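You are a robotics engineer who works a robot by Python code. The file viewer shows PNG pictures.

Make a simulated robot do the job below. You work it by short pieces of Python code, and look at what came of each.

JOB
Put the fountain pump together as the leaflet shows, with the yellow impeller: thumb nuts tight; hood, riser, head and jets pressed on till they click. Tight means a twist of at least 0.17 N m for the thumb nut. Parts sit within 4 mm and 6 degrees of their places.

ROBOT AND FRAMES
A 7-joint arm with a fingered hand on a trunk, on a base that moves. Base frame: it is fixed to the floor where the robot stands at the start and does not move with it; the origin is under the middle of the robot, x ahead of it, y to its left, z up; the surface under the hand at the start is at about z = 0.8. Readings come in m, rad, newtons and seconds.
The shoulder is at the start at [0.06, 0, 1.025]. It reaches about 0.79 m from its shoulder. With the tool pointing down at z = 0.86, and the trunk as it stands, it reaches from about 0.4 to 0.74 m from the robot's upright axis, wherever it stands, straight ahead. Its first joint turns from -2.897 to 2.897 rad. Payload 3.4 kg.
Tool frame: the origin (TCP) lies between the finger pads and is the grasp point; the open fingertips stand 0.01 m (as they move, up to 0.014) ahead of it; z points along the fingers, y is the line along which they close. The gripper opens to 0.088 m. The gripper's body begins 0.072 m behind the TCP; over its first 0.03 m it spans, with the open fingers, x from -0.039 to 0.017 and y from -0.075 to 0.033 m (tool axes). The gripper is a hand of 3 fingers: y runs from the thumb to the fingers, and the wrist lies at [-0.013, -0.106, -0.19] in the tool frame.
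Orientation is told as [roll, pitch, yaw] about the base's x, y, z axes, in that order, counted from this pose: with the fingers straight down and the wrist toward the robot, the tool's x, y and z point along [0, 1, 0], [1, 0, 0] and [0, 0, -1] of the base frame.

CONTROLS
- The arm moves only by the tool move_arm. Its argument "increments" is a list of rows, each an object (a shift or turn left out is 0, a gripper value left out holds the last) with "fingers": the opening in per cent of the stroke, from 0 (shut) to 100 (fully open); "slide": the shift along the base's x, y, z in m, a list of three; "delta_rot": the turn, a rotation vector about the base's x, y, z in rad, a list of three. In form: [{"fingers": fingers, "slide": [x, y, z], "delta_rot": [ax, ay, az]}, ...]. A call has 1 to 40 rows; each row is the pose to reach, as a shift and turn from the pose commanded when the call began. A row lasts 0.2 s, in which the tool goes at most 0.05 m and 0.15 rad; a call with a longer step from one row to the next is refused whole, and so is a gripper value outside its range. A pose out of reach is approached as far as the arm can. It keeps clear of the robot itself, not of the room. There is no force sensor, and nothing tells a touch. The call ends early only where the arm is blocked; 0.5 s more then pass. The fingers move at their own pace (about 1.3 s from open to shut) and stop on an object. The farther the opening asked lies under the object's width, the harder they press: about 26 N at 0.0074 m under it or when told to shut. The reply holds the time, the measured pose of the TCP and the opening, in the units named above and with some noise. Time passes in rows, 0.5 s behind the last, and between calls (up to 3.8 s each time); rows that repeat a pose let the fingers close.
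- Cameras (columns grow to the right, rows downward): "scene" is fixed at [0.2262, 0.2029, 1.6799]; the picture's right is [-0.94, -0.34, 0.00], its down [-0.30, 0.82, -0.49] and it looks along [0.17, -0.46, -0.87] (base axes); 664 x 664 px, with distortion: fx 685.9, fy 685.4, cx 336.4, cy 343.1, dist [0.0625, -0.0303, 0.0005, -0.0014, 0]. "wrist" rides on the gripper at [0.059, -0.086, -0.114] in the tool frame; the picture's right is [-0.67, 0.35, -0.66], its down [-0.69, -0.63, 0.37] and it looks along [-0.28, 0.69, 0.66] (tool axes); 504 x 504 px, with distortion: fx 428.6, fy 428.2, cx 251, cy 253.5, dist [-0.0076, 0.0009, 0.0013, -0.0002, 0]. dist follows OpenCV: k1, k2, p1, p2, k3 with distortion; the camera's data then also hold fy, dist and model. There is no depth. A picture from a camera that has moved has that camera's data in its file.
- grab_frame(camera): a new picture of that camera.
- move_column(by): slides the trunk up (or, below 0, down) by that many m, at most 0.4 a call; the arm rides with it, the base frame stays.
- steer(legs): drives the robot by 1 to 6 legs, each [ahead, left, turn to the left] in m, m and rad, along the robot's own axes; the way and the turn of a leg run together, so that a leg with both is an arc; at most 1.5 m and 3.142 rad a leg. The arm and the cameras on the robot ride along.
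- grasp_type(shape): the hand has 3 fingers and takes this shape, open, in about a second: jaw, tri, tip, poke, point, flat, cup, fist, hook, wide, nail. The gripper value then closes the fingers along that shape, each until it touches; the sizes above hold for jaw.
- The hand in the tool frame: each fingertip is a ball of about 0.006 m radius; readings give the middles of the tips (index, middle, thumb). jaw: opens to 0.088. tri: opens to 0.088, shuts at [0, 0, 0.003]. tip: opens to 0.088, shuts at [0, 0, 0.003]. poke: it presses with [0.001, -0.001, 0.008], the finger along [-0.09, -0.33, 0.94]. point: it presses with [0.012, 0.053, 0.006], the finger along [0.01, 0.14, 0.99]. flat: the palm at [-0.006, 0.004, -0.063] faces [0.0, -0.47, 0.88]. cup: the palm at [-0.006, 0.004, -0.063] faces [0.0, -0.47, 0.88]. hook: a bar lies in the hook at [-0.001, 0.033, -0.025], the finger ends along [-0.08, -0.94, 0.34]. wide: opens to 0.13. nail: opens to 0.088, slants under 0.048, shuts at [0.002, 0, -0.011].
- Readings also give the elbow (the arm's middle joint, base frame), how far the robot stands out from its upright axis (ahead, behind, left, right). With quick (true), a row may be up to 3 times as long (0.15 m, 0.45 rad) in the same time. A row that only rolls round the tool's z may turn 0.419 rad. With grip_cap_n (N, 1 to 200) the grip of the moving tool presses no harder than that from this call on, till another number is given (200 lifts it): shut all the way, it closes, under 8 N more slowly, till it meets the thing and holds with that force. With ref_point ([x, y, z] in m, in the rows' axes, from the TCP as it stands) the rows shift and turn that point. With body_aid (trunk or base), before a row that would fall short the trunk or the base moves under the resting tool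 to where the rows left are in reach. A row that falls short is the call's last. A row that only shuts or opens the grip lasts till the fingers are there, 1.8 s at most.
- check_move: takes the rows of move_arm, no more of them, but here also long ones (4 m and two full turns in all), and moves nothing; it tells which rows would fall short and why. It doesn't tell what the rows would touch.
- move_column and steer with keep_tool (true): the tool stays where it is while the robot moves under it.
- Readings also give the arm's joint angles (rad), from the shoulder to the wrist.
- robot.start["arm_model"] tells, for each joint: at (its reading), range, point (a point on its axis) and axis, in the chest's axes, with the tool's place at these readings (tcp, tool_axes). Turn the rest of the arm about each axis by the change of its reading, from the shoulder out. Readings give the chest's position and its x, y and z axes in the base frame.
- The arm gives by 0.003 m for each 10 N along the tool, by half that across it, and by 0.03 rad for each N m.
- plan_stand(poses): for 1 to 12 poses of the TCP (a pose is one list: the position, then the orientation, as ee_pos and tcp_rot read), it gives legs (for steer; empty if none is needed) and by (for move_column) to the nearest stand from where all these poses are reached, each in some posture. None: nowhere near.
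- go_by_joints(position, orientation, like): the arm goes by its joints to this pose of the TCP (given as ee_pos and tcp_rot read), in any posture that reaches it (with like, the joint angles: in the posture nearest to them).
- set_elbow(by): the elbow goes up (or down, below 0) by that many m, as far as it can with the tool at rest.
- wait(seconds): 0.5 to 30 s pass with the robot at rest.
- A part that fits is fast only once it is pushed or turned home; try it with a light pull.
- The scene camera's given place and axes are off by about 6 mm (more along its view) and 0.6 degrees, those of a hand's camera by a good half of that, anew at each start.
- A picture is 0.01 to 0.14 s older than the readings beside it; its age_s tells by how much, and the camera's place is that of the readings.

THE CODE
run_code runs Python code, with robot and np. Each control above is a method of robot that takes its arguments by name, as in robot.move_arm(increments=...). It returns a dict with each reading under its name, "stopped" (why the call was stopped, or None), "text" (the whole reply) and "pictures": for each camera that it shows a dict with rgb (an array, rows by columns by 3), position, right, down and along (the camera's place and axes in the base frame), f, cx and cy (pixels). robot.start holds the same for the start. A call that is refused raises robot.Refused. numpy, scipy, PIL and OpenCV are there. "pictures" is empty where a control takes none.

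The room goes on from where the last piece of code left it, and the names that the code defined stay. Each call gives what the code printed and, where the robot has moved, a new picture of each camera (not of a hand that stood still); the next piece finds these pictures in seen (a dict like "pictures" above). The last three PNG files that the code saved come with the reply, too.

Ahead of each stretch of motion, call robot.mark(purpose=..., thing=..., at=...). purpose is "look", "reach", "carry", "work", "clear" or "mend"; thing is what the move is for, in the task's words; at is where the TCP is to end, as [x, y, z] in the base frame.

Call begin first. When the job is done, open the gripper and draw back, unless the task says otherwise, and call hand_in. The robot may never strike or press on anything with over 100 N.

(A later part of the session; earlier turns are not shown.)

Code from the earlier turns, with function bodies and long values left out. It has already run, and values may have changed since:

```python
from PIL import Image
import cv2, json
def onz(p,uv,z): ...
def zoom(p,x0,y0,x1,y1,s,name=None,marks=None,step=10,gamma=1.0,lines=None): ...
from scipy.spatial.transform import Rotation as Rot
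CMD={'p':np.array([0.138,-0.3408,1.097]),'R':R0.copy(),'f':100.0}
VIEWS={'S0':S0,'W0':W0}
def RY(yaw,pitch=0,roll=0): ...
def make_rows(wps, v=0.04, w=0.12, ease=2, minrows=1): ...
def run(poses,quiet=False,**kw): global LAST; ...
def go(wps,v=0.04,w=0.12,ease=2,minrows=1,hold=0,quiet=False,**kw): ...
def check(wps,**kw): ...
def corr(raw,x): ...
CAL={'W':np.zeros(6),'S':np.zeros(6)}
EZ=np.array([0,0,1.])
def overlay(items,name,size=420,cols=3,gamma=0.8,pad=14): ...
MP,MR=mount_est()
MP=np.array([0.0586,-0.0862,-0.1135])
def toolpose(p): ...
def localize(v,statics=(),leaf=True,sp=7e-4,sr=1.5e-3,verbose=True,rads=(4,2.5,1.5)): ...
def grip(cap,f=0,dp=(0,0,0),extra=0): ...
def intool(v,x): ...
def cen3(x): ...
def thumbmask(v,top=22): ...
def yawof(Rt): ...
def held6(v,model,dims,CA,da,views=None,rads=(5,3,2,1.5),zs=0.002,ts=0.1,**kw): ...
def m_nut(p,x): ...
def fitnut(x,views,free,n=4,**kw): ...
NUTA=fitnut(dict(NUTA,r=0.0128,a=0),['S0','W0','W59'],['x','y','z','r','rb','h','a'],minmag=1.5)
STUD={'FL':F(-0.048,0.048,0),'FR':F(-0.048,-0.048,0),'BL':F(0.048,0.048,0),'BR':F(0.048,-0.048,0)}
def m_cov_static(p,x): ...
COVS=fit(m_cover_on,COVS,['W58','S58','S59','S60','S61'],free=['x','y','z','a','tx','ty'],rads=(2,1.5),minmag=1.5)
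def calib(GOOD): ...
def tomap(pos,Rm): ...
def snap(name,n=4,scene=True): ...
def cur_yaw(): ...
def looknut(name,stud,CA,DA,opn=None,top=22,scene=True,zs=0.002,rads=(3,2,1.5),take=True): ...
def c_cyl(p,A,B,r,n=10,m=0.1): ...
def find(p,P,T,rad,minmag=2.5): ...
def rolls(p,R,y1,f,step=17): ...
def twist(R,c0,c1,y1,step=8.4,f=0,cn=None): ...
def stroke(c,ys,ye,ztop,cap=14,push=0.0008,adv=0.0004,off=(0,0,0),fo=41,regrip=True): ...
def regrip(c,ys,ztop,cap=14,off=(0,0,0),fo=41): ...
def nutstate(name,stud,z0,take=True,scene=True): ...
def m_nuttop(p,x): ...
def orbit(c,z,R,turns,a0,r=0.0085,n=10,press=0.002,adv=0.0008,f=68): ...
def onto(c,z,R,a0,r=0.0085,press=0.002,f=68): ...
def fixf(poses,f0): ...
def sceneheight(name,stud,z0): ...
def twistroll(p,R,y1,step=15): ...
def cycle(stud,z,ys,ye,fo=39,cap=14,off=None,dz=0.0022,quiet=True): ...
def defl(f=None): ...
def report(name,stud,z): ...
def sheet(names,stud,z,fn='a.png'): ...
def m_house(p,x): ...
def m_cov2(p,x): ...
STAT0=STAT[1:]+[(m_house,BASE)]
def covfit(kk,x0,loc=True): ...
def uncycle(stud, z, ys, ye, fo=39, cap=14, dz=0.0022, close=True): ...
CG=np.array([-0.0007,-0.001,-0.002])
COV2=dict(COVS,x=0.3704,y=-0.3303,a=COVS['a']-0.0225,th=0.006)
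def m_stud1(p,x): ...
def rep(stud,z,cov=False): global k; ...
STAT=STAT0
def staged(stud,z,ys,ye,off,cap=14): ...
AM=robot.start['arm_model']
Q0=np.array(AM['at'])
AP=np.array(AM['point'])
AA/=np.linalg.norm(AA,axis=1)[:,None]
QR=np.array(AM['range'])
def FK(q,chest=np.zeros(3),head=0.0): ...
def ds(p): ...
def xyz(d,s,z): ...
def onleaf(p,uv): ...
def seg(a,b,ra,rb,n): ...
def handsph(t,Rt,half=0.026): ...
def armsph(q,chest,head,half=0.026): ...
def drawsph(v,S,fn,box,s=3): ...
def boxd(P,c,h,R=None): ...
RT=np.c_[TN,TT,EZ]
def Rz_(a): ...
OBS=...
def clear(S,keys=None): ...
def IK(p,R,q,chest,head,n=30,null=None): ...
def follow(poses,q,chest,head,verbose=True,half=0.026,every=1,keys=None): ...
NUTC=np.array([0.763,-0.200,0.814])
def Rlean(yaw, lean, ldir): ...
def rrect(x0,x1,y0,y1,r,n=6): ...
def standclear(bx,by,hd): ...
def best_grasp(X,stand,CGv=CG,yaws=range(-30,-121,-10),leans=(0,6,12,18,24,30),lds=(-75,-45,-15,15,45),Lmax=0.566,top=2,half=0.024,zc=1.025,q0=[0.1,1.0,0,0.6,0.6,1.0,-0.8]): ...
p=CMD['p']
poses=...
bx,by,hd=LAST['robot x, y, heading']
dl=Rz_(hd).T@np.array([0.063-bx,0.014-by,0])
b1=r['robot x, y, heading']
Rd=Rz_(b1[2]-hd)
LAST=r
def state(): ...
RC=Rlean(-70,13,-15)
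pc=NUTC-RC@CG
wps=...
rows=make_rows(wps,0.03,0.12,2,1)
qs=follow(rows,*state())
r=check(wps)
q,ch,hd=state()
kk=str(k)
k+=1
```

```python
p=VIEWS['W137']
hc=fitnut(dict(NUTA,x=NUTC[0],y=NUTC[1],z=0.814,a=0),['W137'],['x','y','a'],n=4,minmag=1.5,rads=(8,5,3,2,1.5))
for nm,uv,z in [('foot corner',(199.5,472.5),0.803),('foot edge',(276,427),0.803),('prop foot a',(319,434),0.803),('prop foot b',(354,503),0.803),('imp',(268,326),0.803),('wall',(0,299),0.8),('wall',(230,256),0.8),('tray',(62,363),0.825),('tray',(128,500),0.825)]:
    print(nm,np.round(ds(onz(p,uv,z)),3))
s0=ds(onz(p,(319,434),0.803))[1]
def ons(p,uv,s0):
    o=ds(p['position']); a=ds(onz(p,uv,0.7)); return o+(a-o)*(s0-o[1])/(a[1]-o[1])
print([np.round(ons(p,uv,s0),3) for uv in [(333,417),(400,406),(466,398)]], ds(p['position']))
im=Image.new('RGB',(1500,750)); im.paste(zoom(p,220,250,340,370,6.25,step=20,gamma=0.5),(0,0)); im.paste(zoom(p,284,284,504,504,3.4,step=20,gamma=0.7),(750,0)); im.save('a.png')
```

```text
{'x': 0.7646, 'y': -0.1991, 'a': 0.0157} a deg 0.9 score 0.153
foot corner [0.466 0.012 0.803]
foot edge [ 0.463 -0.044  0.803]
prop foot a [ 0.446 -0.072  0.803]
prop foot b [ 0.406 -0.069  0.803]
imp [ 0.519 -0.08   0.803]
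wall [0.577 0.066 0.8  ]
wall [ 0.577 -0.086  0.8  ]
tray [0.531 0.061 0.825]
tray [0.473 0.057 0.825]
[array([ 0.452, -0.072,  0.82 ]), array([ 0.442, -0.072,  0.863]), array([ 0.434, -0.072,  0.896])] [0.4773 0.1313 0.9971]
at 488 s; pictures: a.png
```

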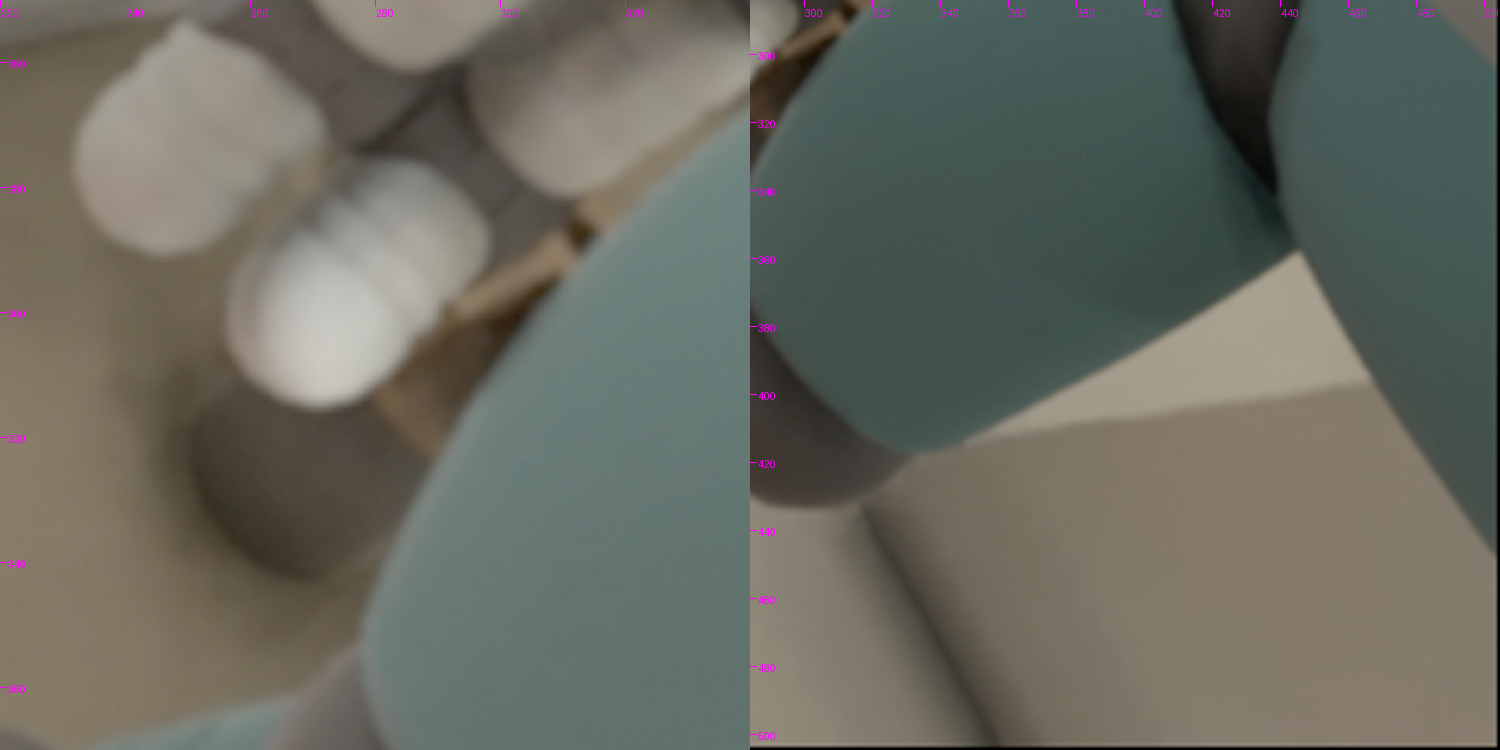

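```python
NUTC=cen3(hc)
def wedge(P):
    q=ds(P); a=(q[:,0]-(0.457-0.237*(q[:,2]-0.8)))/1.028; b=np.maximum(q[:,1]+0.072,-0.33-q[:,1]); c=q[:,2]-1.035; e=(0.3179+0.3646*(q[:,2]-0.8)-q[:,0])/1.064
    A=np.stack([a,b,c,e],1); return np.linalg.norm(np.maximum(A,0),axis=1)+np.minimum(A.max(1),0)
def cyld(P,c,r,z0,z1):
    a=np.stack([np.linalg.norm(P[:,:2]-c[:2],axis=1)-r,np.maximum(z0-P[:,2],P[:,2]-z1)],1); return np.linalg.norm(np.maximum(a,0),axis=1)+np.minimum(a.max(1),0)
IMP2=xyz(0.519,-0.08,0.8)
OBS['wedge']=wedge; OBS['imp2']=lambda P:np.minimum(cyld(P,IMP2,0.022,0.825,0.853),cyld(P,IMP2,0.013,0.8,0.85))
HM=np.zeros((504,504),np.uint8)
cv2.fillPoly(HM,[np.array([[504,185],[440,168],[395,158],[365,168],[300,197],[250,235],[228,272],[250,312],[278,330],[272,358],[215,364],[180,370],[178,408],[250,440],[305,438],[335,422],[443,362],[504,450]],np.int32)],1)
grid=np.array([xyz(d,s,0.812) for d in np.linspace(0.48,0.565,5) for s in np.linspace(-0.11,-0.41,13)])
Wv=VIEWS['W137']
def camof(p,R):
    pos,Rc=corr((MP,MR),CAL['W']); return p+R@pos,Rc@R.T
def vis(p,R,G=grid):
    pos,Rc=camof(p,R); c=(G-pos)@Rc.T; uv=np.c_[251+428.6*c[:,0]/c[:,2],253.5+428.2*c[:,1]/c[:,2]]
    ok=(c[:,2]>0.02)&(uv>8).all(1)&(uv<496).all(1); ii=np.clip(uv,0,503).astype(int); ok&=HM[ii[:,1],ii[:,0]]==0
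    for s in np.linspace(0.1,0.95,14):
        X=pos+(G-pos)*s; ok&=(wedge(X)>0)&(OBS['imp2'](X)>0)
    return ok
print(vis(CMD['p'],CMD['R']).mean())
q0_,ch,hd=state(); sh=ch+Rz_(hd)@AP[1]; rng=np.random.default_rng(0); cand=[]
for i in range(30000):
    R=Rlean(rng.uniform(-140,-60),rng.uniform(0,45),rng.uniform(-180,180)); w=xyz(rng.uniform(0.36,0.43),rng.uniform(0.06,0.17),rng.uniform(0.98,1.14))
    if np.linalg.norm(w-sh)>0.567: continue
    p=w-R@np.array([-0.013,-0.106,-0.19]); c=clear(handsph(p,R,0.025),['leaf','wall','tray','wedge','imp2','table'])
    if min(c.values())<0.016: continue
    v=vis(p,R).mean(); ang=Rot.from_matrix(R@CMD['R'].T).magnitude()
    cand.append((v-0.25*ang-1.0*np.linalg.norm(p-CMD['p']),v,ang,p,R,w))
cand.sort(key=lambda a:-a[0]); n=0
for sc,v,ang,p,R,w in cand[:40]:
    q,e=IK(p,R,q0_,ch,hd,60); c=clear(armsph(q,ch,hd))
    if e<1e-3 and min(c.values())>0.014:
        print(round(v,2),round(np.degrees(ang)),'tcp',np.round(ds(p),3),'z axis',np.round(R[:,2]@RT,2),'y axis',np.round(R[:,1]@RT,2),'cam',np.round(ds(camof(p,R)[0]),3),'minclear',round(min(c.values()),3),np.round(q,2)); n+=1
        if n==1: LOOK=(p,R)
        if n>6: break
```

```text
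0.0
0.97 22 tcp [0.433 0.048 0.924] z axis [-0.04  0.1  -0.99] y axis [ 0.36 -0.93 -0.1 ] cam [0.46  0.139 1.045] minclear 0.021 [-0.07  0.96 -0.41  0.84 -0.2   1.24  1.36]
0.94 19 tcp [0.442 0.026 0.871] z axis [-0.01  0.   -1.  ] y axis [ 0.36 -0.93 -0.01] cam [0.466 0.129 0.984] minclear 0.026 [-0.1   1.06 -0.46  0.9  -0.25  1.09  1.45]
0.94 17 tcp [0.426 0.043 0.901] z axis [ 0.01 -0.02 -1.  ] y axis [ 0.4  -0.91  0.02] cam [0.443 0.148 1.013] minclear 0.023 [-0.19  0.92 -0.5   1.07 -0.29  1.05  1.45]
0.94 18 tcp [0.429 0.035 0.893] z axis [ 0.03 -0.07 -1.  ] y axis [ 0.35 -0.93  0.08] cam [0.448 0.145 0.999] minclear 0.023 [-0.22  0.97 -0.54  1.05 -0.31  1.06  1.52]
0.95 21 tcp [0.441 0.034 0.933] z axis [ 0. -0. -1.] y axis [ 0.32 -0.95  0.  ] cam [0.468 0.136 1.046] minclear 0.019 [-0.1   1.02 -0.48  0.77 -0.25  1.27  1.42]
0.94 20 tcp [0.437 0.025 0.876] z axis [ 0.18 -0.09 -0.98] y axis [ 0.24 -0.96  0.14] cam [0.451 0.135 0.984] minclear 0.021 [-0.28  1.   -0.62  1.14 -0.32  0.94  1.75]
0.94 19 tcp [0.431 0.034 0.886] z axis [ 0.    0.03 -1.  ] y axis [ 0.35 -0.94 -0.03] cam [0.454 0.133 1.002] minclear 0.021 [-0.13  0.97 -0.47  1.   -0.25  1.07  1.46]
at 488 s; pictures: none, as the robot has not moved
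```

```python
t,Rt=toolpose(VIEWS['W137']); e=t-CMD['p']; print(np.round(e*1000,1))
CGC=np.array([-0.001,-0.001,-0.001]); pc=NUTC-RC@CGC
wps=[(pc-e-RC[:,2]*0.016,RC,38)]
rows=make_rows(wps+[(pc-e,RC,38)],0.02,0.12,2,1); qs=follow(rows,*state(),half=0.023); r=check(wps+[(pc-e,RC,38)])
if 'short' not in r['text']:
    go(wps,v=0.02)
    kk=str(k); k+=1; snap(kk,n=6); thumbmask('W'+kk,22)
    hc=fitnut(dict(hc),['W'+kk],['x','y','a'],n=4,minmag=1.5,rads=(8,5,3,2,1.5)); print('in tool',intool('W'+kk,hc))
    hc2=fitnut(dict(hc),['W'+kk],['x','y','z','a'],n=4,minmag=1.5,rads=(3,2,1.5)); print('in tool',intool('W'+kk,hc2))
    overlay([('W'+kk,m_nut,hc)],'a.png',size=600,pad=30)
```

```text
[-0.1  0.3  0.1]
{'leaf': (0.024, 4), 'foot': (0.041, 6), 'wall': (0.019, 6), 'tray': (0.018, 6), 'table': (0.001, 6), 'imp2': (0.016, 5)} q [ 0.04  1.33 -0.46  0.64 -0.29  0.72  1.42]
every row is in reach
fingertips at the last pose, as now bent (base frame): [[0.779, -0.22, 0.814], [0.766, -0.225, 0.811], [0.758, -0.175, 0.807]]
t 489.6 ee [0.7621, -0.1975, 0.8264] rot [ 10.3  -7.3 -70.6] w 0.0339 cmd [ 0.7627 -0.1992  0.8288] stopped None q [0.014, 1.278, -0.461, 0.7, -0.291, 0.728, 1.405]
{'x': 0.7644, 'y': -0.199, 'a': 0.0821} a deg 4.7 score 0.354
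in tool (array([-0.0006, -0.0012,  0.0129]), array([ 0.1774,  0.1275, -0.9758]))
{'x': 0.7644, 'y': -0.1984, 'z': 0.8146, 'a': 0.4927} a deg 28.2 score 0.357
in tool (array([-0.0003, -0.0016,  0.0123]), array([ 0.1774,  0.1275, -0.9758]))
at 490 s; pictures: scene, wrist, a.png
```

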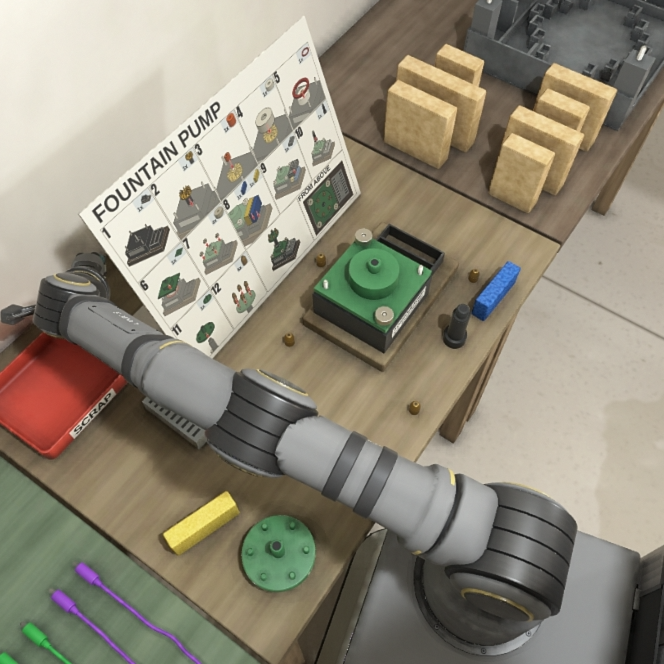

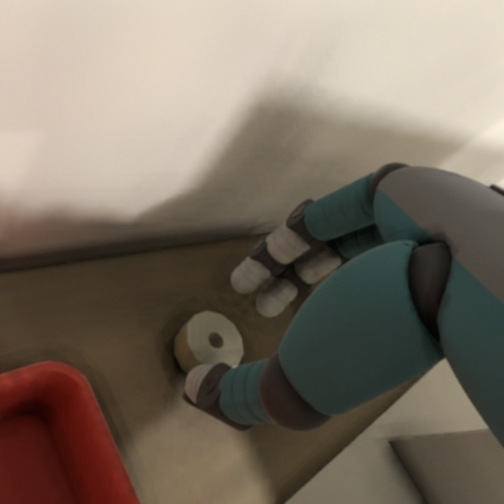

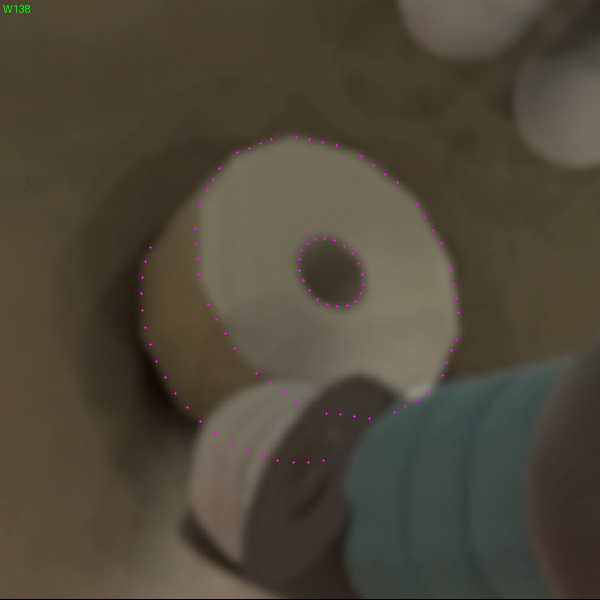

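```python
go([(CMD['p']+RC[:,2]*0.0148+RC[:,0]*0.0003,RC,38)],v=0.008)
kk=str(k); k+=1; snap(kk,n=6); thumbmask('W'+kk,22)
hc2=fitnut(dict(hc),['W'+kk],['x','y','z','a'],n=4,minmag=1.2,rads=(6,4,3,2,1.5)); ci=intool('W'+kk,hc2); print('in tool',ci)
overlay([('W'+kk,m_nut,hc2)],'a.png',size=600,pad=30)
```

```text
t 490.4 ee [0.7663, -0.1986, 0.8133] rot [ 10.3  -7.3 -70.6] w 0.0339 cmd [ 0.7662 -0.1999  0.8145] stopped None q [0.033, 1.344, -0.457, 0.618, -0.288, 0.745, 1.412]
{'x': 0.7642, 'y': -0.2001, 'z': 0.8123, 'a': 0.0133} a deg 0.8 score 0.328
in tool (array([-0.002 , -0.0009,  0.0009]), array([ 0.177 ,  0.1277, -0.9759]))
at 490 s; pictures: scene, wrist, a.png
```

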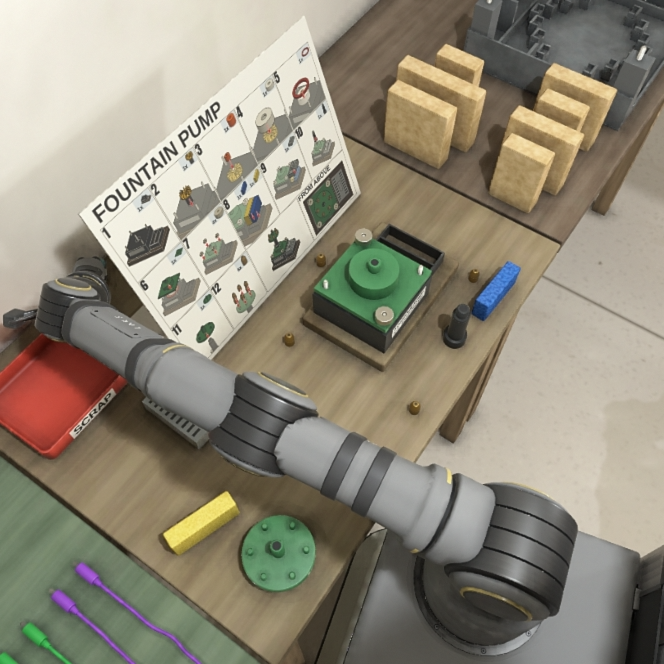

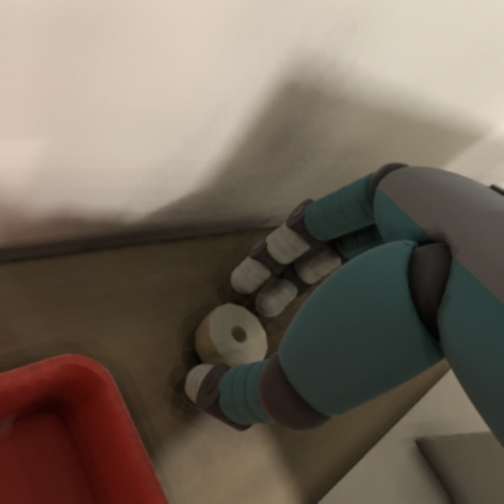

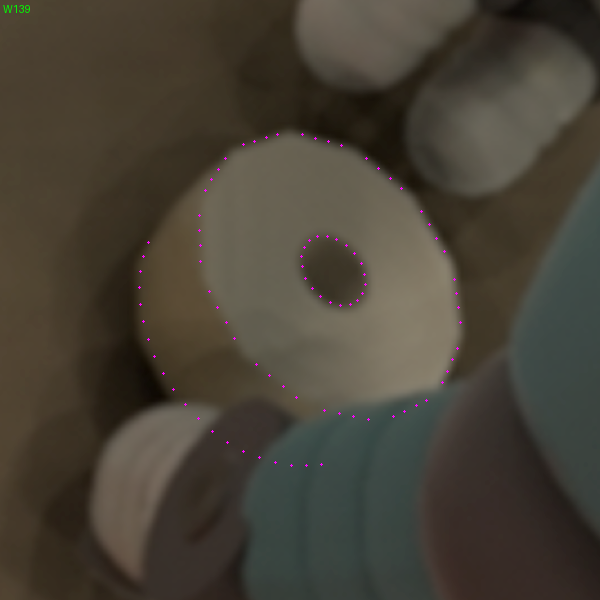

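```python
grip(10,dp=(0,0,-0.001),extra=1)
kk=str(k); k+=1; snap(kk,n=6); thumbmask('W'+kk,22)
h=fitnut(dict(hc,tx=0,ty=0),['W'+kk],['x','y','z','a','tx','ty'],n=4,minmag=1.2,rads=(6,4,3,2,1.5),prior={'z':(0.8145,0.0005)}); ci=intool('W'+kk,h); print('in tool',ci)
overlay([('W'+kk,m_nut,h)],'a.png',size=600,pad=40,gamma=0.55)
```

```text
t 492.1 ee [0.7658, -0.1979, 0.8129] rot [ 10.3  -7.3 -70.6] w 0.0179 cmd [ 0.7662 -0.1999  0.8135] stopped None q [0.033, 1.344, -0.457, 0.62, -0.286, 0.742, 1.414]
tips [[0.005, 0.0135, 0.003], [-0.0097, 0.0142, 0.0031], [0.0001, -0.0157, 0.0023]]
{'x': 0.7632, 'y': -0.1986, 'z': 0.8152, 'a': 0.6132, 'tx': -0.0141, 'ty': -0.0213} a deg 5.1 score 0.369
in tool (array([-0.0015, -0.0015, -0.0043]), array([ 0.1569,  0.1412, -0.9775]))
at 492 s; pictures: scene, wrist, a.png
```

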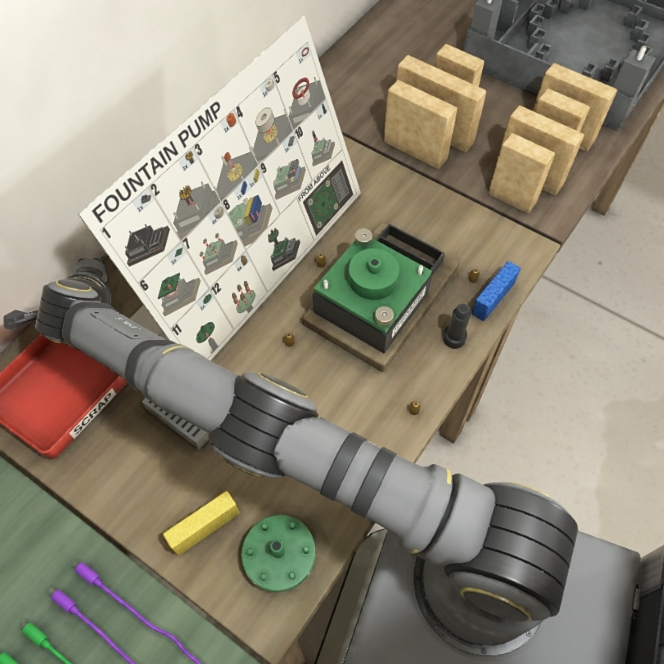

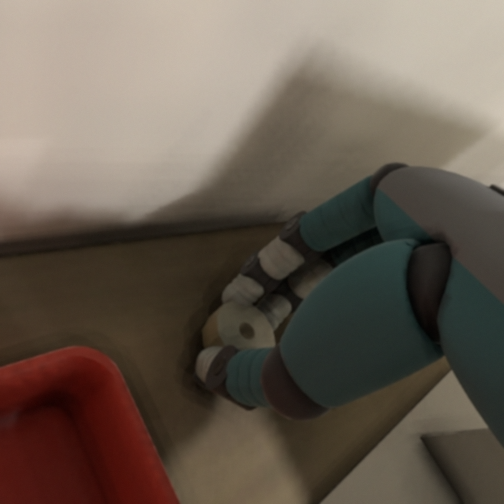

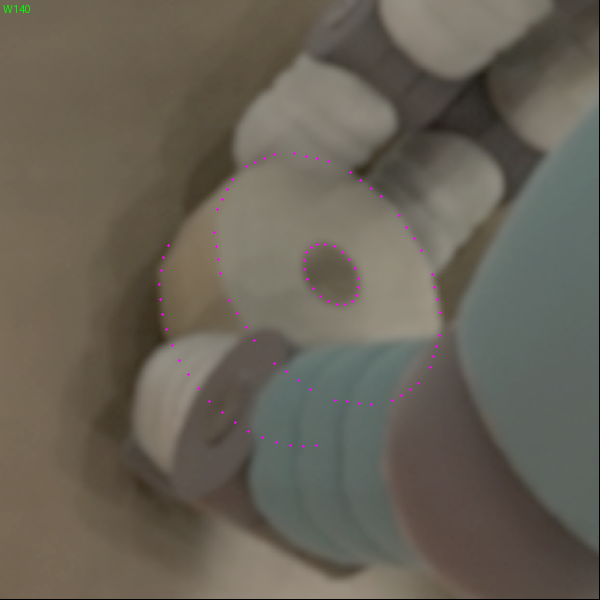

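```python
CA=ci; t,Rt=toolpose(VIEWS['W140']); DA=h['a']-yawof(Rt)
wps=[(CMD['p']-RC[:,2]*0.025,RC,0),(xyz(0.485,0.022,0.875),Rlean(-77,8,-15),0),(xyz(0.445,0.036,0.905),RY(-85),0)]
rows=make_rows(wps,0.02,0.1,2,1); qs=follow(rows,*state(),half=0.016); r=check(wps); print(vis(wps[-1][0],wps[-1][1]).mean())
if 'short' not in r['text']:
    robot.mark(purpose='carry',thing='third thumb nut',at=[float(a) for a in STUD['BL']+EZ*0.904])
    go(wps,v=0.02,w=0.1)
    kk=str(k); k+=1; snap(kk,n=8)
    Image.fromarray((255*(VIEWS['W'+kk]['rgb']/255.)**0.6).astype(np.uint8)).resize((1260,1260),Image.BICUBIC).save('a.png')
```

```text
{'leaf': (0.024, 1), 'foot': (0.045, 0), 'wall': (0.022, 0), 'tray': (0.024, 0), 'table': (0.008, 0), 'imp2': (0.018, 0)} q [-0.1   1.05 -0.47  0.8  -0.25  1.2   1.43]
every row is in reach
fingertips at the last pose, as now bent (base frame): [[0.7, -0.157, 0.901], [0.685, -0.159, 0.901], [0.693, -0.128, 0.902]]
0.9230769230769231
t 494.4 ee [0.6957, -0.1421, 0.9067] rot [ -0.3   0.1 -84.7] w 0.018 cmd [ 0.6947 -0.146   0.905 ] stopped None q [-0.103, 1.061, -0.466, 0.771, -0.241, 1.227, 1.429]
at 494 s; pictures: scene, wrist, a.png
```

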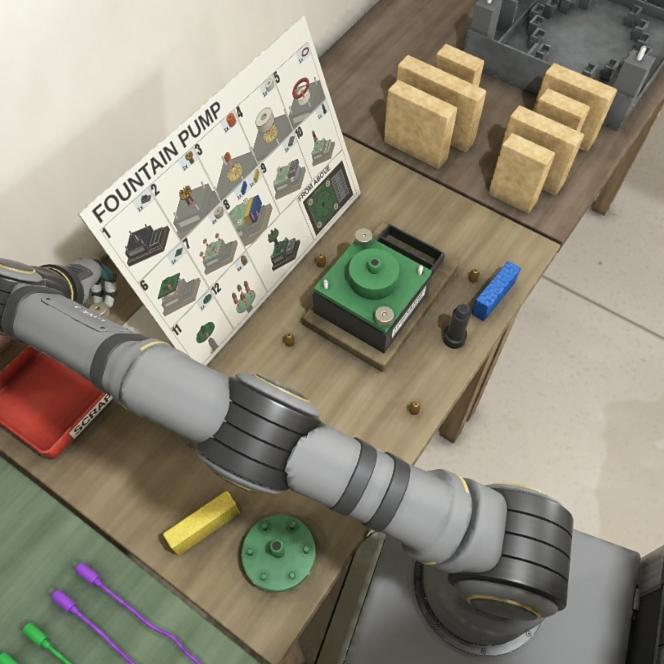

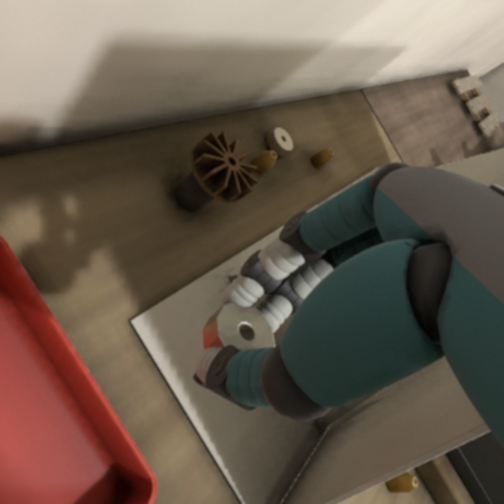

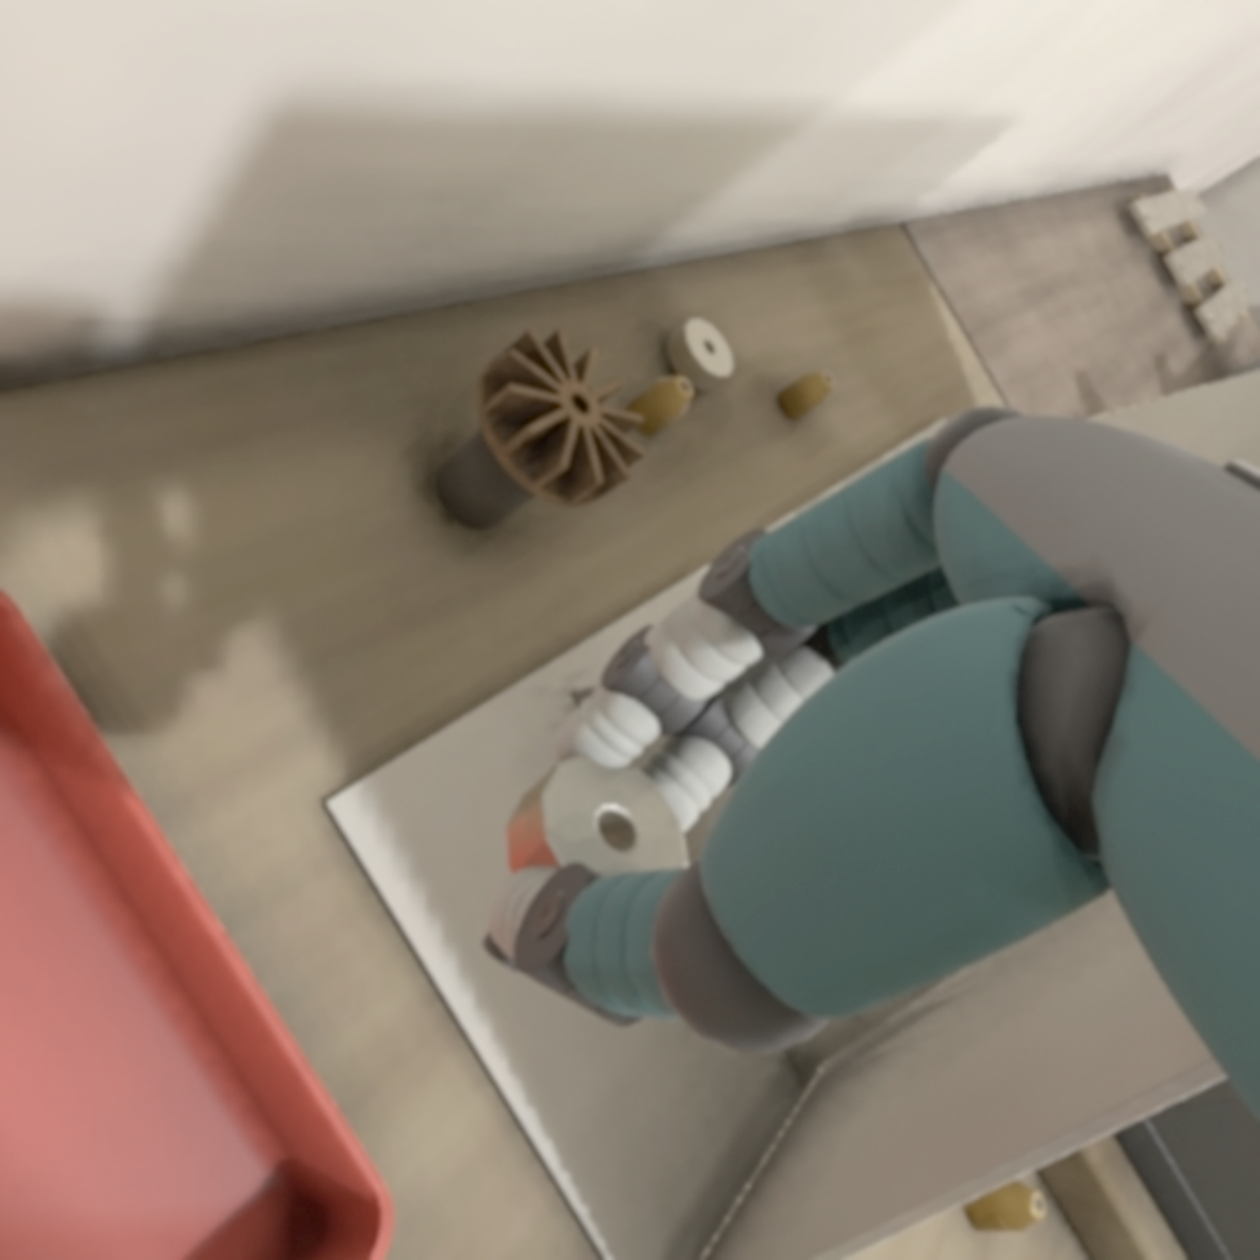

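```python
p=VIEWS['W141']
zoom(p,160,100,370,230,7,name='a.png',step=10,gamma=0.6)
for nm,uv,z in [('nutD',(283.6,139),0.814),('jetE',(273,154.3),0.822),('jetF',(330.5,152),0.822),('imp top',(232,160.5),0.851),('imp base',(191,196),0.801),('foot corner',(130.5,320.5),0.803),('foot far',(375,169),0.803),('wall',(0,156),0.8),('wall',(362,90),0.8),('table right',(398,160),0.8),('wedge foot',(327,428),0.803)]:
    print(nm,np.round(onz(p,uv,z),4),np.round(ds(onz(p,uv,z)),3))
print(ds(p['position']))
```

```text
nutD [ 0.7165 -0.4138  0.814 ] [ 0.534 -0.217  0.814]
jetE [ 0.7152 -0.3696  0.822 ] [ 0.522 -0.175  0.822]
jetF [ 0.6734 -0.4591  0.822 ] [ 0.504 -0.272  0.822]
imp top [ 0.7365 -0.2793  0.851 ] [ 0.519 -0.082  0.851]
imp base [ 0.735 -0.281  0.801] [ 0.518 -0.084  0.801]
foot corner [ 0.7072 -0.1755  0.803 ] [0.465 0.011 0.803]
foot far [ 0.6034 -0.5705  0.803 ] [ 0.465 -0.398  0.803]
wall [ 0.8184 -0.1903  0.8   ] [0.576 0.025 0.8  ]
wall [ 0.6803 -0.7083  0.8   ] [ 0.574 -0.511  0.8  ]
table right [ 0.5722 -0.6635  0.8   ] [ 0.458 -0.496  0.8  ]
wedge foot [ 0.5459 -0.2274  0.803 ] [ 0.322 -0.081  0.803]
[0.4704 0.1405 1.0192]
at 494 s; pictures: a.png
```

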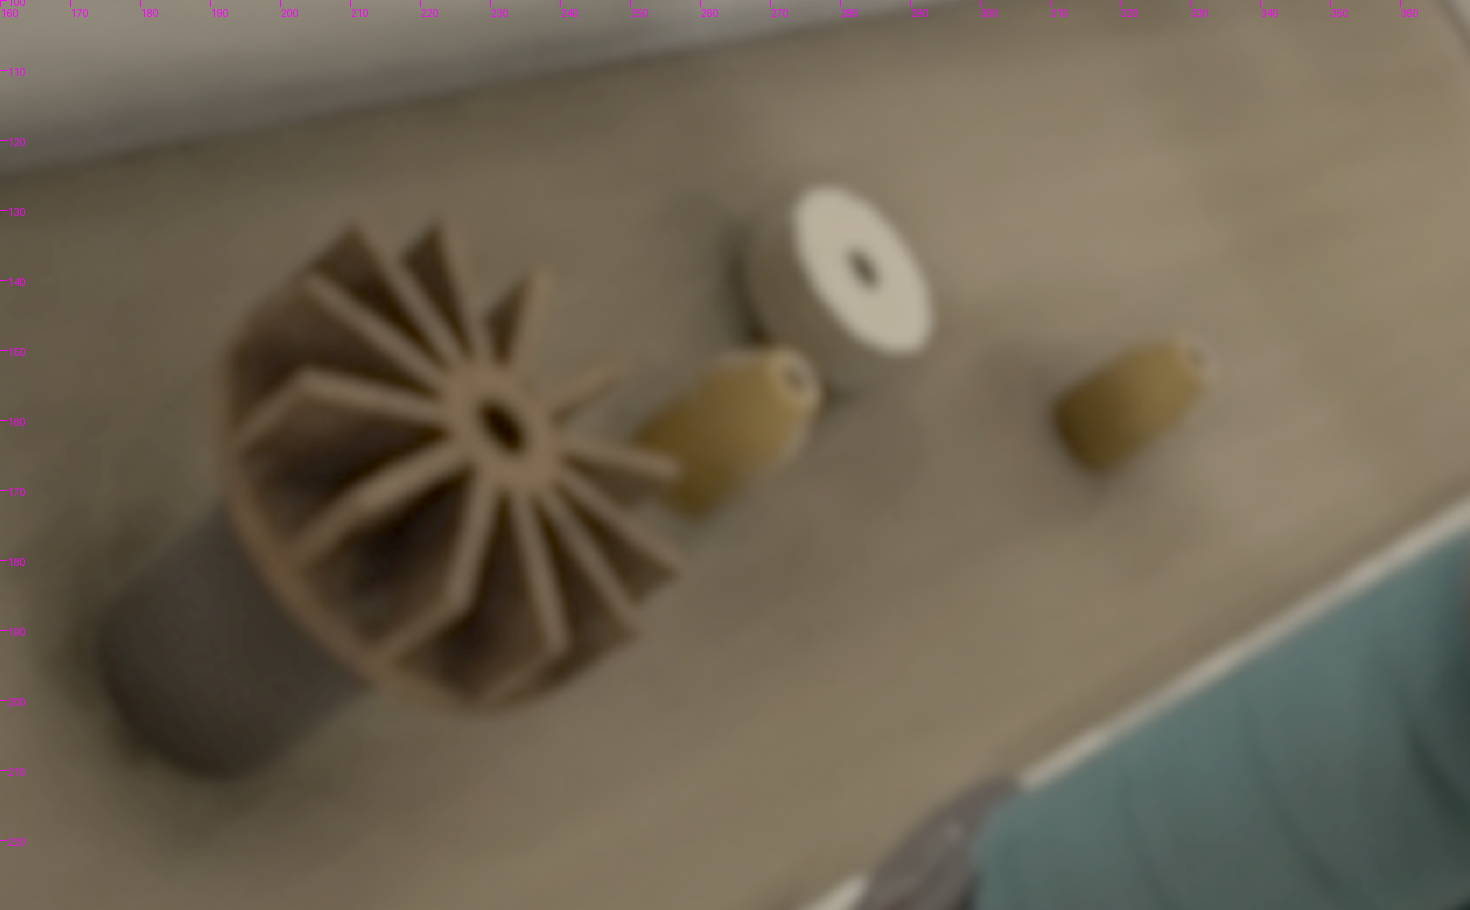

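```python
S=VIEWS['S141']
zoom(S,270,440,664,664,3.8,name='a.png',step=20,gamma=0.55)
b2=np.array([0.0647,0.0112,0]); R2=Rz_(-0.004)
for nm,uv in [('chest FR',(408,473)),('chest rear right',(641,552)),('mast a',(641,575)),('mast b',(632,640)),('mast c',(664,560))]:
    print(nm,[np.round(R2.T@(onz(S,uv,z)-b2),3) for z in (0.87,0.95,1.1)])
print(LAST['text'])
```

```text
chest FR [array([ 0.175, -0.094,  0.87 ]), array([ 0.174, -0.065,  0.95 ]), array([ 0.171, -0.012,  1.1  ])]
chest rear right [array([-0.103, -0.1  ,  0.87 ]), array([-0.077, -0.071,  0.95 ]), array([-0.028, -0.016,  1.1  ])]
mast a [array([-0.106, -0.075,  0.87 ]), array([-0.08 , -0.048,  0.95 ]), array([-0.03 ,  0.002,  1.1  ])]
mast b [array([-0.107, -0.003,  0.87 ]), array([-0.08 ,  0.017,  0.95 ]), array([-0.031,  0.054,  1.1  ])]
mast c [array([-0.128, -0.101,  0.87 ]), array([-0.1  , -0.071,  0.95 ]), array([-0.046, -0.016,  1.1  ])]
t: 494.4
ee_pos: [0.6957, -0.1421, 0.9067]
tcp_rot: [-0.005, 0.001, -1.478]
gripper_width: 0.018
shape: jaw
fingertips: [[0.005, 0.0135, 0.003], [-0.0099, 0.0132, 0.0043], [0.0001, -0.0157, 0.0023]]
joint angles: [-0.103, 1.061, -0.466, 0.771, -0.241, 1.227, 1.429]
elbow: [0.3668, 0.0209, 1.1241]
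joints allow a turn about the tool's z of: [0.175, -2.269]
trunk travel left (down, up): [-0.498, 0.092]
robot x, y, heading: [0.0646, 0.0112, -0.004]
stands out: [0.698, 0.276, 0.265, 0.265]
chest position: [0.0658, 0.0129, 1.0262]
chest axes: [[1.0, -0.0058, -0.0002], [0.0058, 1.0, -0.0004], [0.0002, 0.0004, 1.0]]
at 494 s; pictures: a.png
```

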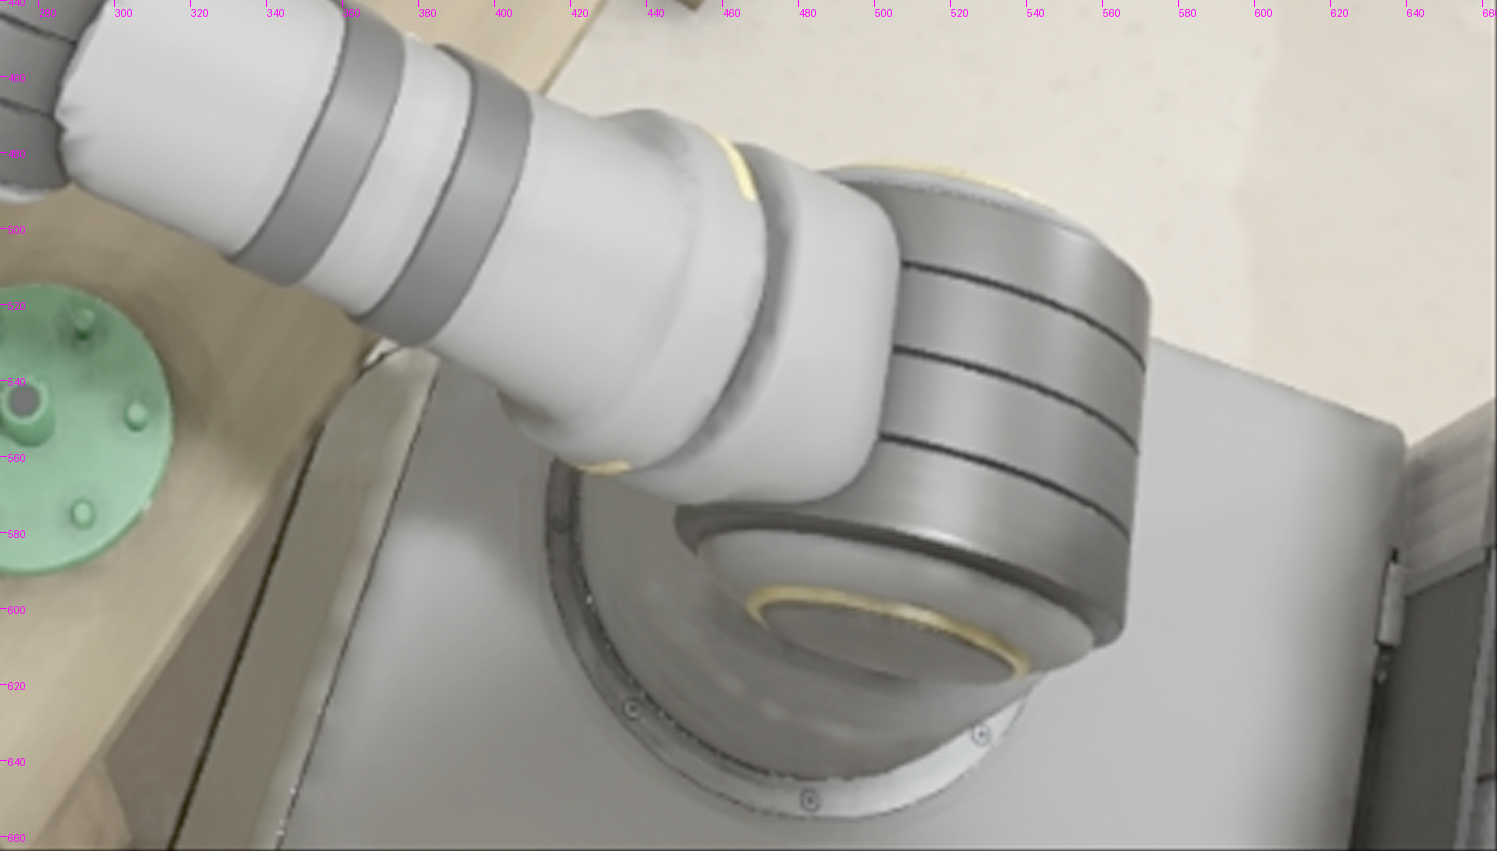

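```python
from scipy.optimize import minimize
import time
NUTD=xyz(0.534,-0.217,0.814); JE=xyz(0.522,-0.175,0.822); JF=xyz(0.504,-0.272,0.822); IMP2=xyz(0.519,-0.083,0.8)
AK=np.array([[[0,-a[2],a[1]],[a[2],0,-a[0]],[-a[1],a[0],0]] for a in AA]); AK2=AK@AK; TCP0=np.array(AM['tcp']); TAX=np.array(AM['tool_axes']).T
def FK(q,chest=np.zeros(3),head=0.0):
    c,s=np.cos(head),np.sin(head); R=np.array([[c,-s,0],[s,c,0],[0,0,1.]]); t=np.array(chest,float); pts=np.empty((7,3)); axs=np.empty((7,3)); dq=np.asarray(q)-Q0
    Rs=np.eye(3)+np.sin(dq)[:,None,None]*AK+(1-np.cos(dq))[:,None,None]*AK2
    for i in range(7):
        pts[i]=R@AP[i]+t; axs[i]=R@AA[i]; R=R@Rs[i]; t=pts[i]-R@AP[i]
    return pts,axs,R@TCP0+t,R@TAX
def handloc(half):
    S=handsph(np.zeros(3),np.eye(3),half); P=np.array([c for c,r in S]); r=np.array([r for c,r in S]); r[-6:-4]=0.015; return P,r
_HL={}
def lin(a,b,n): return a+(b-a)*np.linspace(0,1,n)[:,None]
ARMR=np.r_[np.linspace(0.06,0.052,3),np.linspace(0.046,0.042,5),[0.048]*3,np.linspace(0.042,0.038,6),np.linspace(0.036,0.032,14),[0.036]*3,np.linspace(0.033,0.031,4)]
def body(q,chest,head,half=0.024):
    if half not in _HL: _HL[half]=handloc(half)
    P,A,t,Rt=FK(q,chest,head); H,hr=_HL[half]
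    X=np.vstack([lin(P[1],P[2],3),lin(P[2],P[3],5),lin(P[3]-A[3]*0.02,P[3]+A[3]*0.02,3),lin(P[3],P[4],6),lin(P[4],P[5],14),lin(P[5]-A[5]*0.014,P[5]+A[5]*0.014,3),lin(P[5],P[6],4),t+H@Rt.T])
    return X,np.r_[ARMR,hr],t,Rt,P
def solve(X,shd,shs,kind='nut',keys=('leaf','wall','wedge','imp2','tray'),zc=1.117,hrel=0,seeds=None,pitch=12,tilt=40,half=0.024,extra=()):
    hd=np.radians(hrel-14.78); chest=xyz(shd,shs,zc)-Rz_(hd)@AP[1]; best=None
    zt=0.813
    def cons(v):
        B,r,t,Rt,P=body(v[:7],chest,hd,half)
        c=[(OBS[k_](B)-r).reshape(-1)-v[7] for k_ in keys]+[f(B)-r-0.002 for f in extra]
        return np.r_[np.concatenate(c)*10,(B[38:,2]-r[38:]-0.7995)*10,np.sin(np.radians(pitch))-Rt[2,1],np.sin(np.radians(pitch))+Rt[2,1],-Rt[2,2]-np.cos(np.radians(tilt)),(t[2]-0.811)*10,(0.815-t[2])*10]
    eq=lambda v:(FK(v[:7],chest,hd)[2]-X)[:2]*10
    for q0 in seeds:
        s=minimize(lambda v:-v[7]*10,np.r_[q0,-0.03],method='SLSQP',bounds=[(a+0.05,b-0.05) for a,b in QR]+[(-0.2,0.03)],constraints=[{'type':'ineq','fun':cons},{'type':'eq','fun':eq}],options={'maxiter':60,'ftol':1e-4})
        if np.abs(eq(s.x)).max()<3e-3 and cons(s.x).min()>-5e-3 and (best is None or s.x[7]>best[7]): best=s.x
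    return best,chest,hd
SEEDS=[[0.2,1.1,0,1.1,0,0.6,1.5],[-0.4,1.5,-1.2,1.0,0.3,1.2,1.2],[0.2,1.1,0,1.1,0,0.6,-1.5],[0.0,1.1,-0.3,1.0,0,0.3,0]]
def desc(v,chest,hd):
    B,r,t,Rt,P=body(v[:7],chest,hd); return 'm %.3f elbow %s wrist %s y %s z %s q %s'%(v[7],np.round(ds(P[3]),3),np.round(ds(P[5]),3),np.round(Rt[:,1]@RT,2),np.round(Rt[:,2]@RT,2),np.round(v[:7],2))
t0=time.time()
for nm,X,pt in [('nutD',NUTD,12)]:
    for shd in (0.0,0.05,0.10,0.15):
        v,ch_,hd_=solve(X,shd,-0.06,seeds=SEEDS,pitch=pt)
        print(nm,shd,None if v is None else desc(v,ch_,hd_),round(time.time()-t0))
```

```text
nutD 0.0 m -0.029 elbow [ 0.248 -0.103  1.19 ] wrist [ 0.506 -0.159  1.023] y [ 0.4  -0.89 -0.21] z [-0.14  0.16 -0.98] q [ 0.17  1.16 -0.05  1.09 -0.52  0.75  1.29] 0
nutD 0.05 m -0.008 elbow [ 0.293 -0.081  1.215] wrist [ 0.528 -0.139  1.018] y [ 0.56 -0.81 -0.19] z [-0.33  0.   -0.94] q [ 0.07  1.06 -0.14  1.32 -0.58  0.71  1.16] 2
nutD 0.1 m 0.004 elbow [ 0.342 -0.106  1.207] wrist [ 0.525 -0.28   1.023] y [ 0.12  0.97 -0.21] z [ 0.05 -0.21 -0.98] q [ 0.12  1.11 -0.54  1.36  1.06  1.14 -2.55] 4
nutD 0.15 m 0.014 elbow [ 0.365 -0.132  1.25 ] wrist [ 0.514 -0.284  1.021] y [-0.1   0.97 -0.21] z [ 0.22 -0.18 -0.96] q [ 0.27  0.92 -0.35  1.66  0.93  0.99 -2.95] 6
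at 494 s; pictures: none, as the robot has not moved
```

```python
thumbmask('W141',22)
h,CA,DA=held6('W141',m_nut,NUTA,(np.array([-0.0015,-0.0012,-0.003]),CA[1]),DA,['W141'],rads=(4,3,2,1.5),minmag=1.5,zs=0.002,ts=0.1)
def Rheld(yaw,ax):
    R0=RY(yaw); a=R0@ax; w=np.cross(a,EZ); return Rot.from_rotvec(w/max(np.linalg.norm(w),1e-9)*np.arccos(np.clip(a[2],-1,1))).as_matrix()@R0
R1=Rheld(-15,CA[1]); p1=STUD['BL']+EZ*0.9192-R1@CA[0]
wps=[(xyz(0.375,0.07,0.93),Rlean(-75,3,-15),0),(xyz(0.29,0.01,0.955),Rheld(-50,CA[1]),0),(p1+xyz(0.005,0.035,0.028)-xyz(0,0,0),Rheld(-20,CA[1]),0),(p1,R1,0)]
rows=make_rows(wps,0.03,0.12,2,1); print(len(rows)); qs=follow(rows,*state(),half=0.016); r=check(wps)
overlay([('W141',m_nut,h)],'a.png',size=600,pad=30,gamma=0.7)
```

```text
{'x': (0.6929, 0.0001), 'y': (-0.1433, 0.0003), 'z': (0.9093, 0.0003), 'tx': (0.1776, 0.0096), 'ty': (-0.1035, 0.0098), 'a': (0.3346, 0.0302)} n 50 med 0.2
in tool (array([-0.0026, -0.0009, -0.0028]), array([ 0.1573,  0.1172, -0.9806])) da deg 103.86
16
{'leaf': (0.013, 4), 'pump': (0.004, 15)} q [-0.9  -1.06 -1.61  2.04 -0.87  0.56 -0.12]
every row is in reach
fingertips at the last pose, as now bent (base frame): [[0.444, -0.289, 0.916], [0.44, -0.304, 0.913], [0.415, -0.286, 0.912]]
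at 494 s; pictures: scene, wrist, a.png
```

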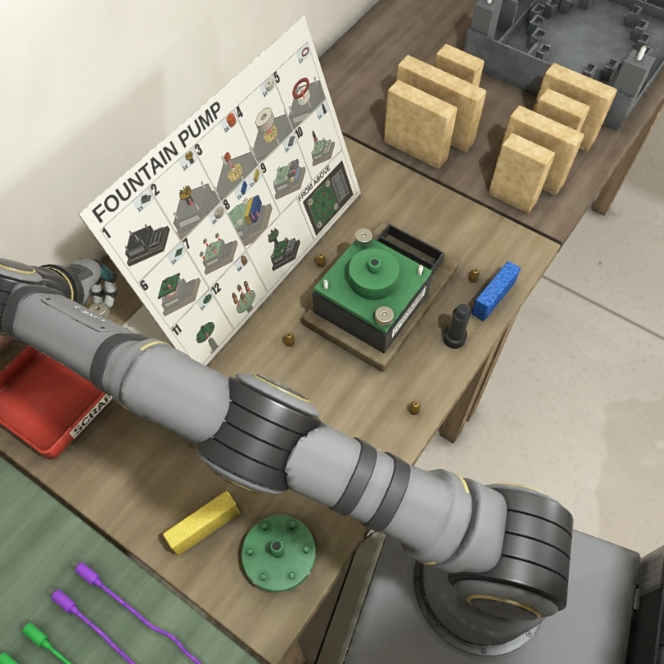

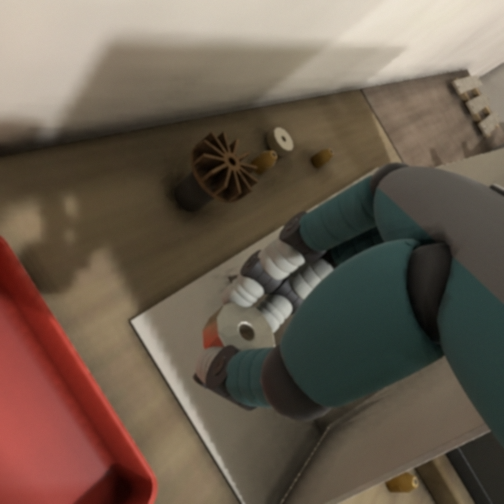

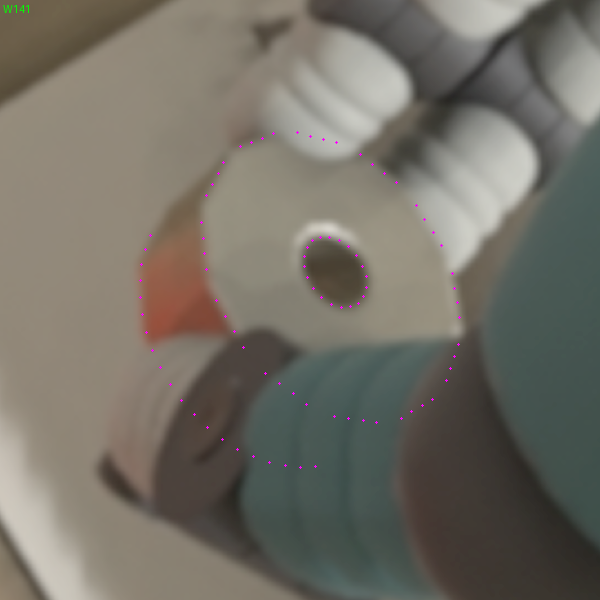

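```python
wps=[(xyz(0.385,0.082,0.93),Rlean(-75,3,-15),0),(xyz(0.285,0.035,0.955),Rheld(-52,CA[1]),0),(p1+xyz(0.003,0.035,0.028)-xyz(0,0,0),Rheld(-20,CA[1]),0),(p1,R1,0)]
rows=make_rows(wps,0.03,0.12,2,1); qs=follow(rows,*state(),half=0.016)
go(wps,v=0.03,w=0.12)
COV2=dict(COV2,x=0.3701,y=-0.3299,z=0.8875,a=COVS['a']-0.016,tx=0.002,ty=0.004)
STAT0=STAT0; STAT=[(m_cov_static,COV2)]+STAT0
kk=str(k); k+=1
h,CA,DA,e=looknut(kk,'BL',CA,DA,opn=['FR'])
overlay([('W'+kk,m_nut,h),('S'+kk,m_nut,h)],'a.png',size=600,pad=30)
```

```text
{'leaf': (0.02, 4), 'pump': (0.004, 16)} q [-0.9  -1.16 -1.57  2.04 -1.01  0.63 -0.03]
t 498.3 ee [0.4283, -0.2896, 0.9165] rot [  9.3  -6.8 -15.7] w 0.0178 cmd [ 0.4303 -0.2926  0.9169] stopped None q [-0.901, -1.14, -1.566, 2.051, -1.009, 0.614, -0.016]
W142 leaf 90 edges 125 med 0.31 corr [-0.1 -0.2  0.2 -0.2 -0.3 -0.2] sd [0.08 0.13 0.06] tool [ 0.4294 -0.2916  0.9167] tool-cmd mm [-0.8  1.  -0.3] deg [ 0.05 -0.05 -0.12]
{'x': (0.4284, 0.0001), 'y': (-0.295, 0.0001), 'z': (0.9192, 0.0002), 'tx': (-0.0036, 0.0051), 'ty': (-0.0093, 0.0068), 'a': (1.5143, 0.0279)} n 132 med 0.21
in tool (array([-0.0031,  0.0002, -0.0031]), array([ 0.1485,  0.1169, -0.982 ])) da deg 102.43
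top err mm [0.07 0.18] z 0.9192 | bottom err mm [0.12 0.31] z 0.9052 tilt deg [-0.2 -0.5]
nut angle 86.8 tips [[0.005, 0.0135, 0.003], [-0.0086, 0.014, 0.0028], [0.0001, -0.0157, 0.0023]]
at 498 s; pictures: scene, wrist, a.png
```

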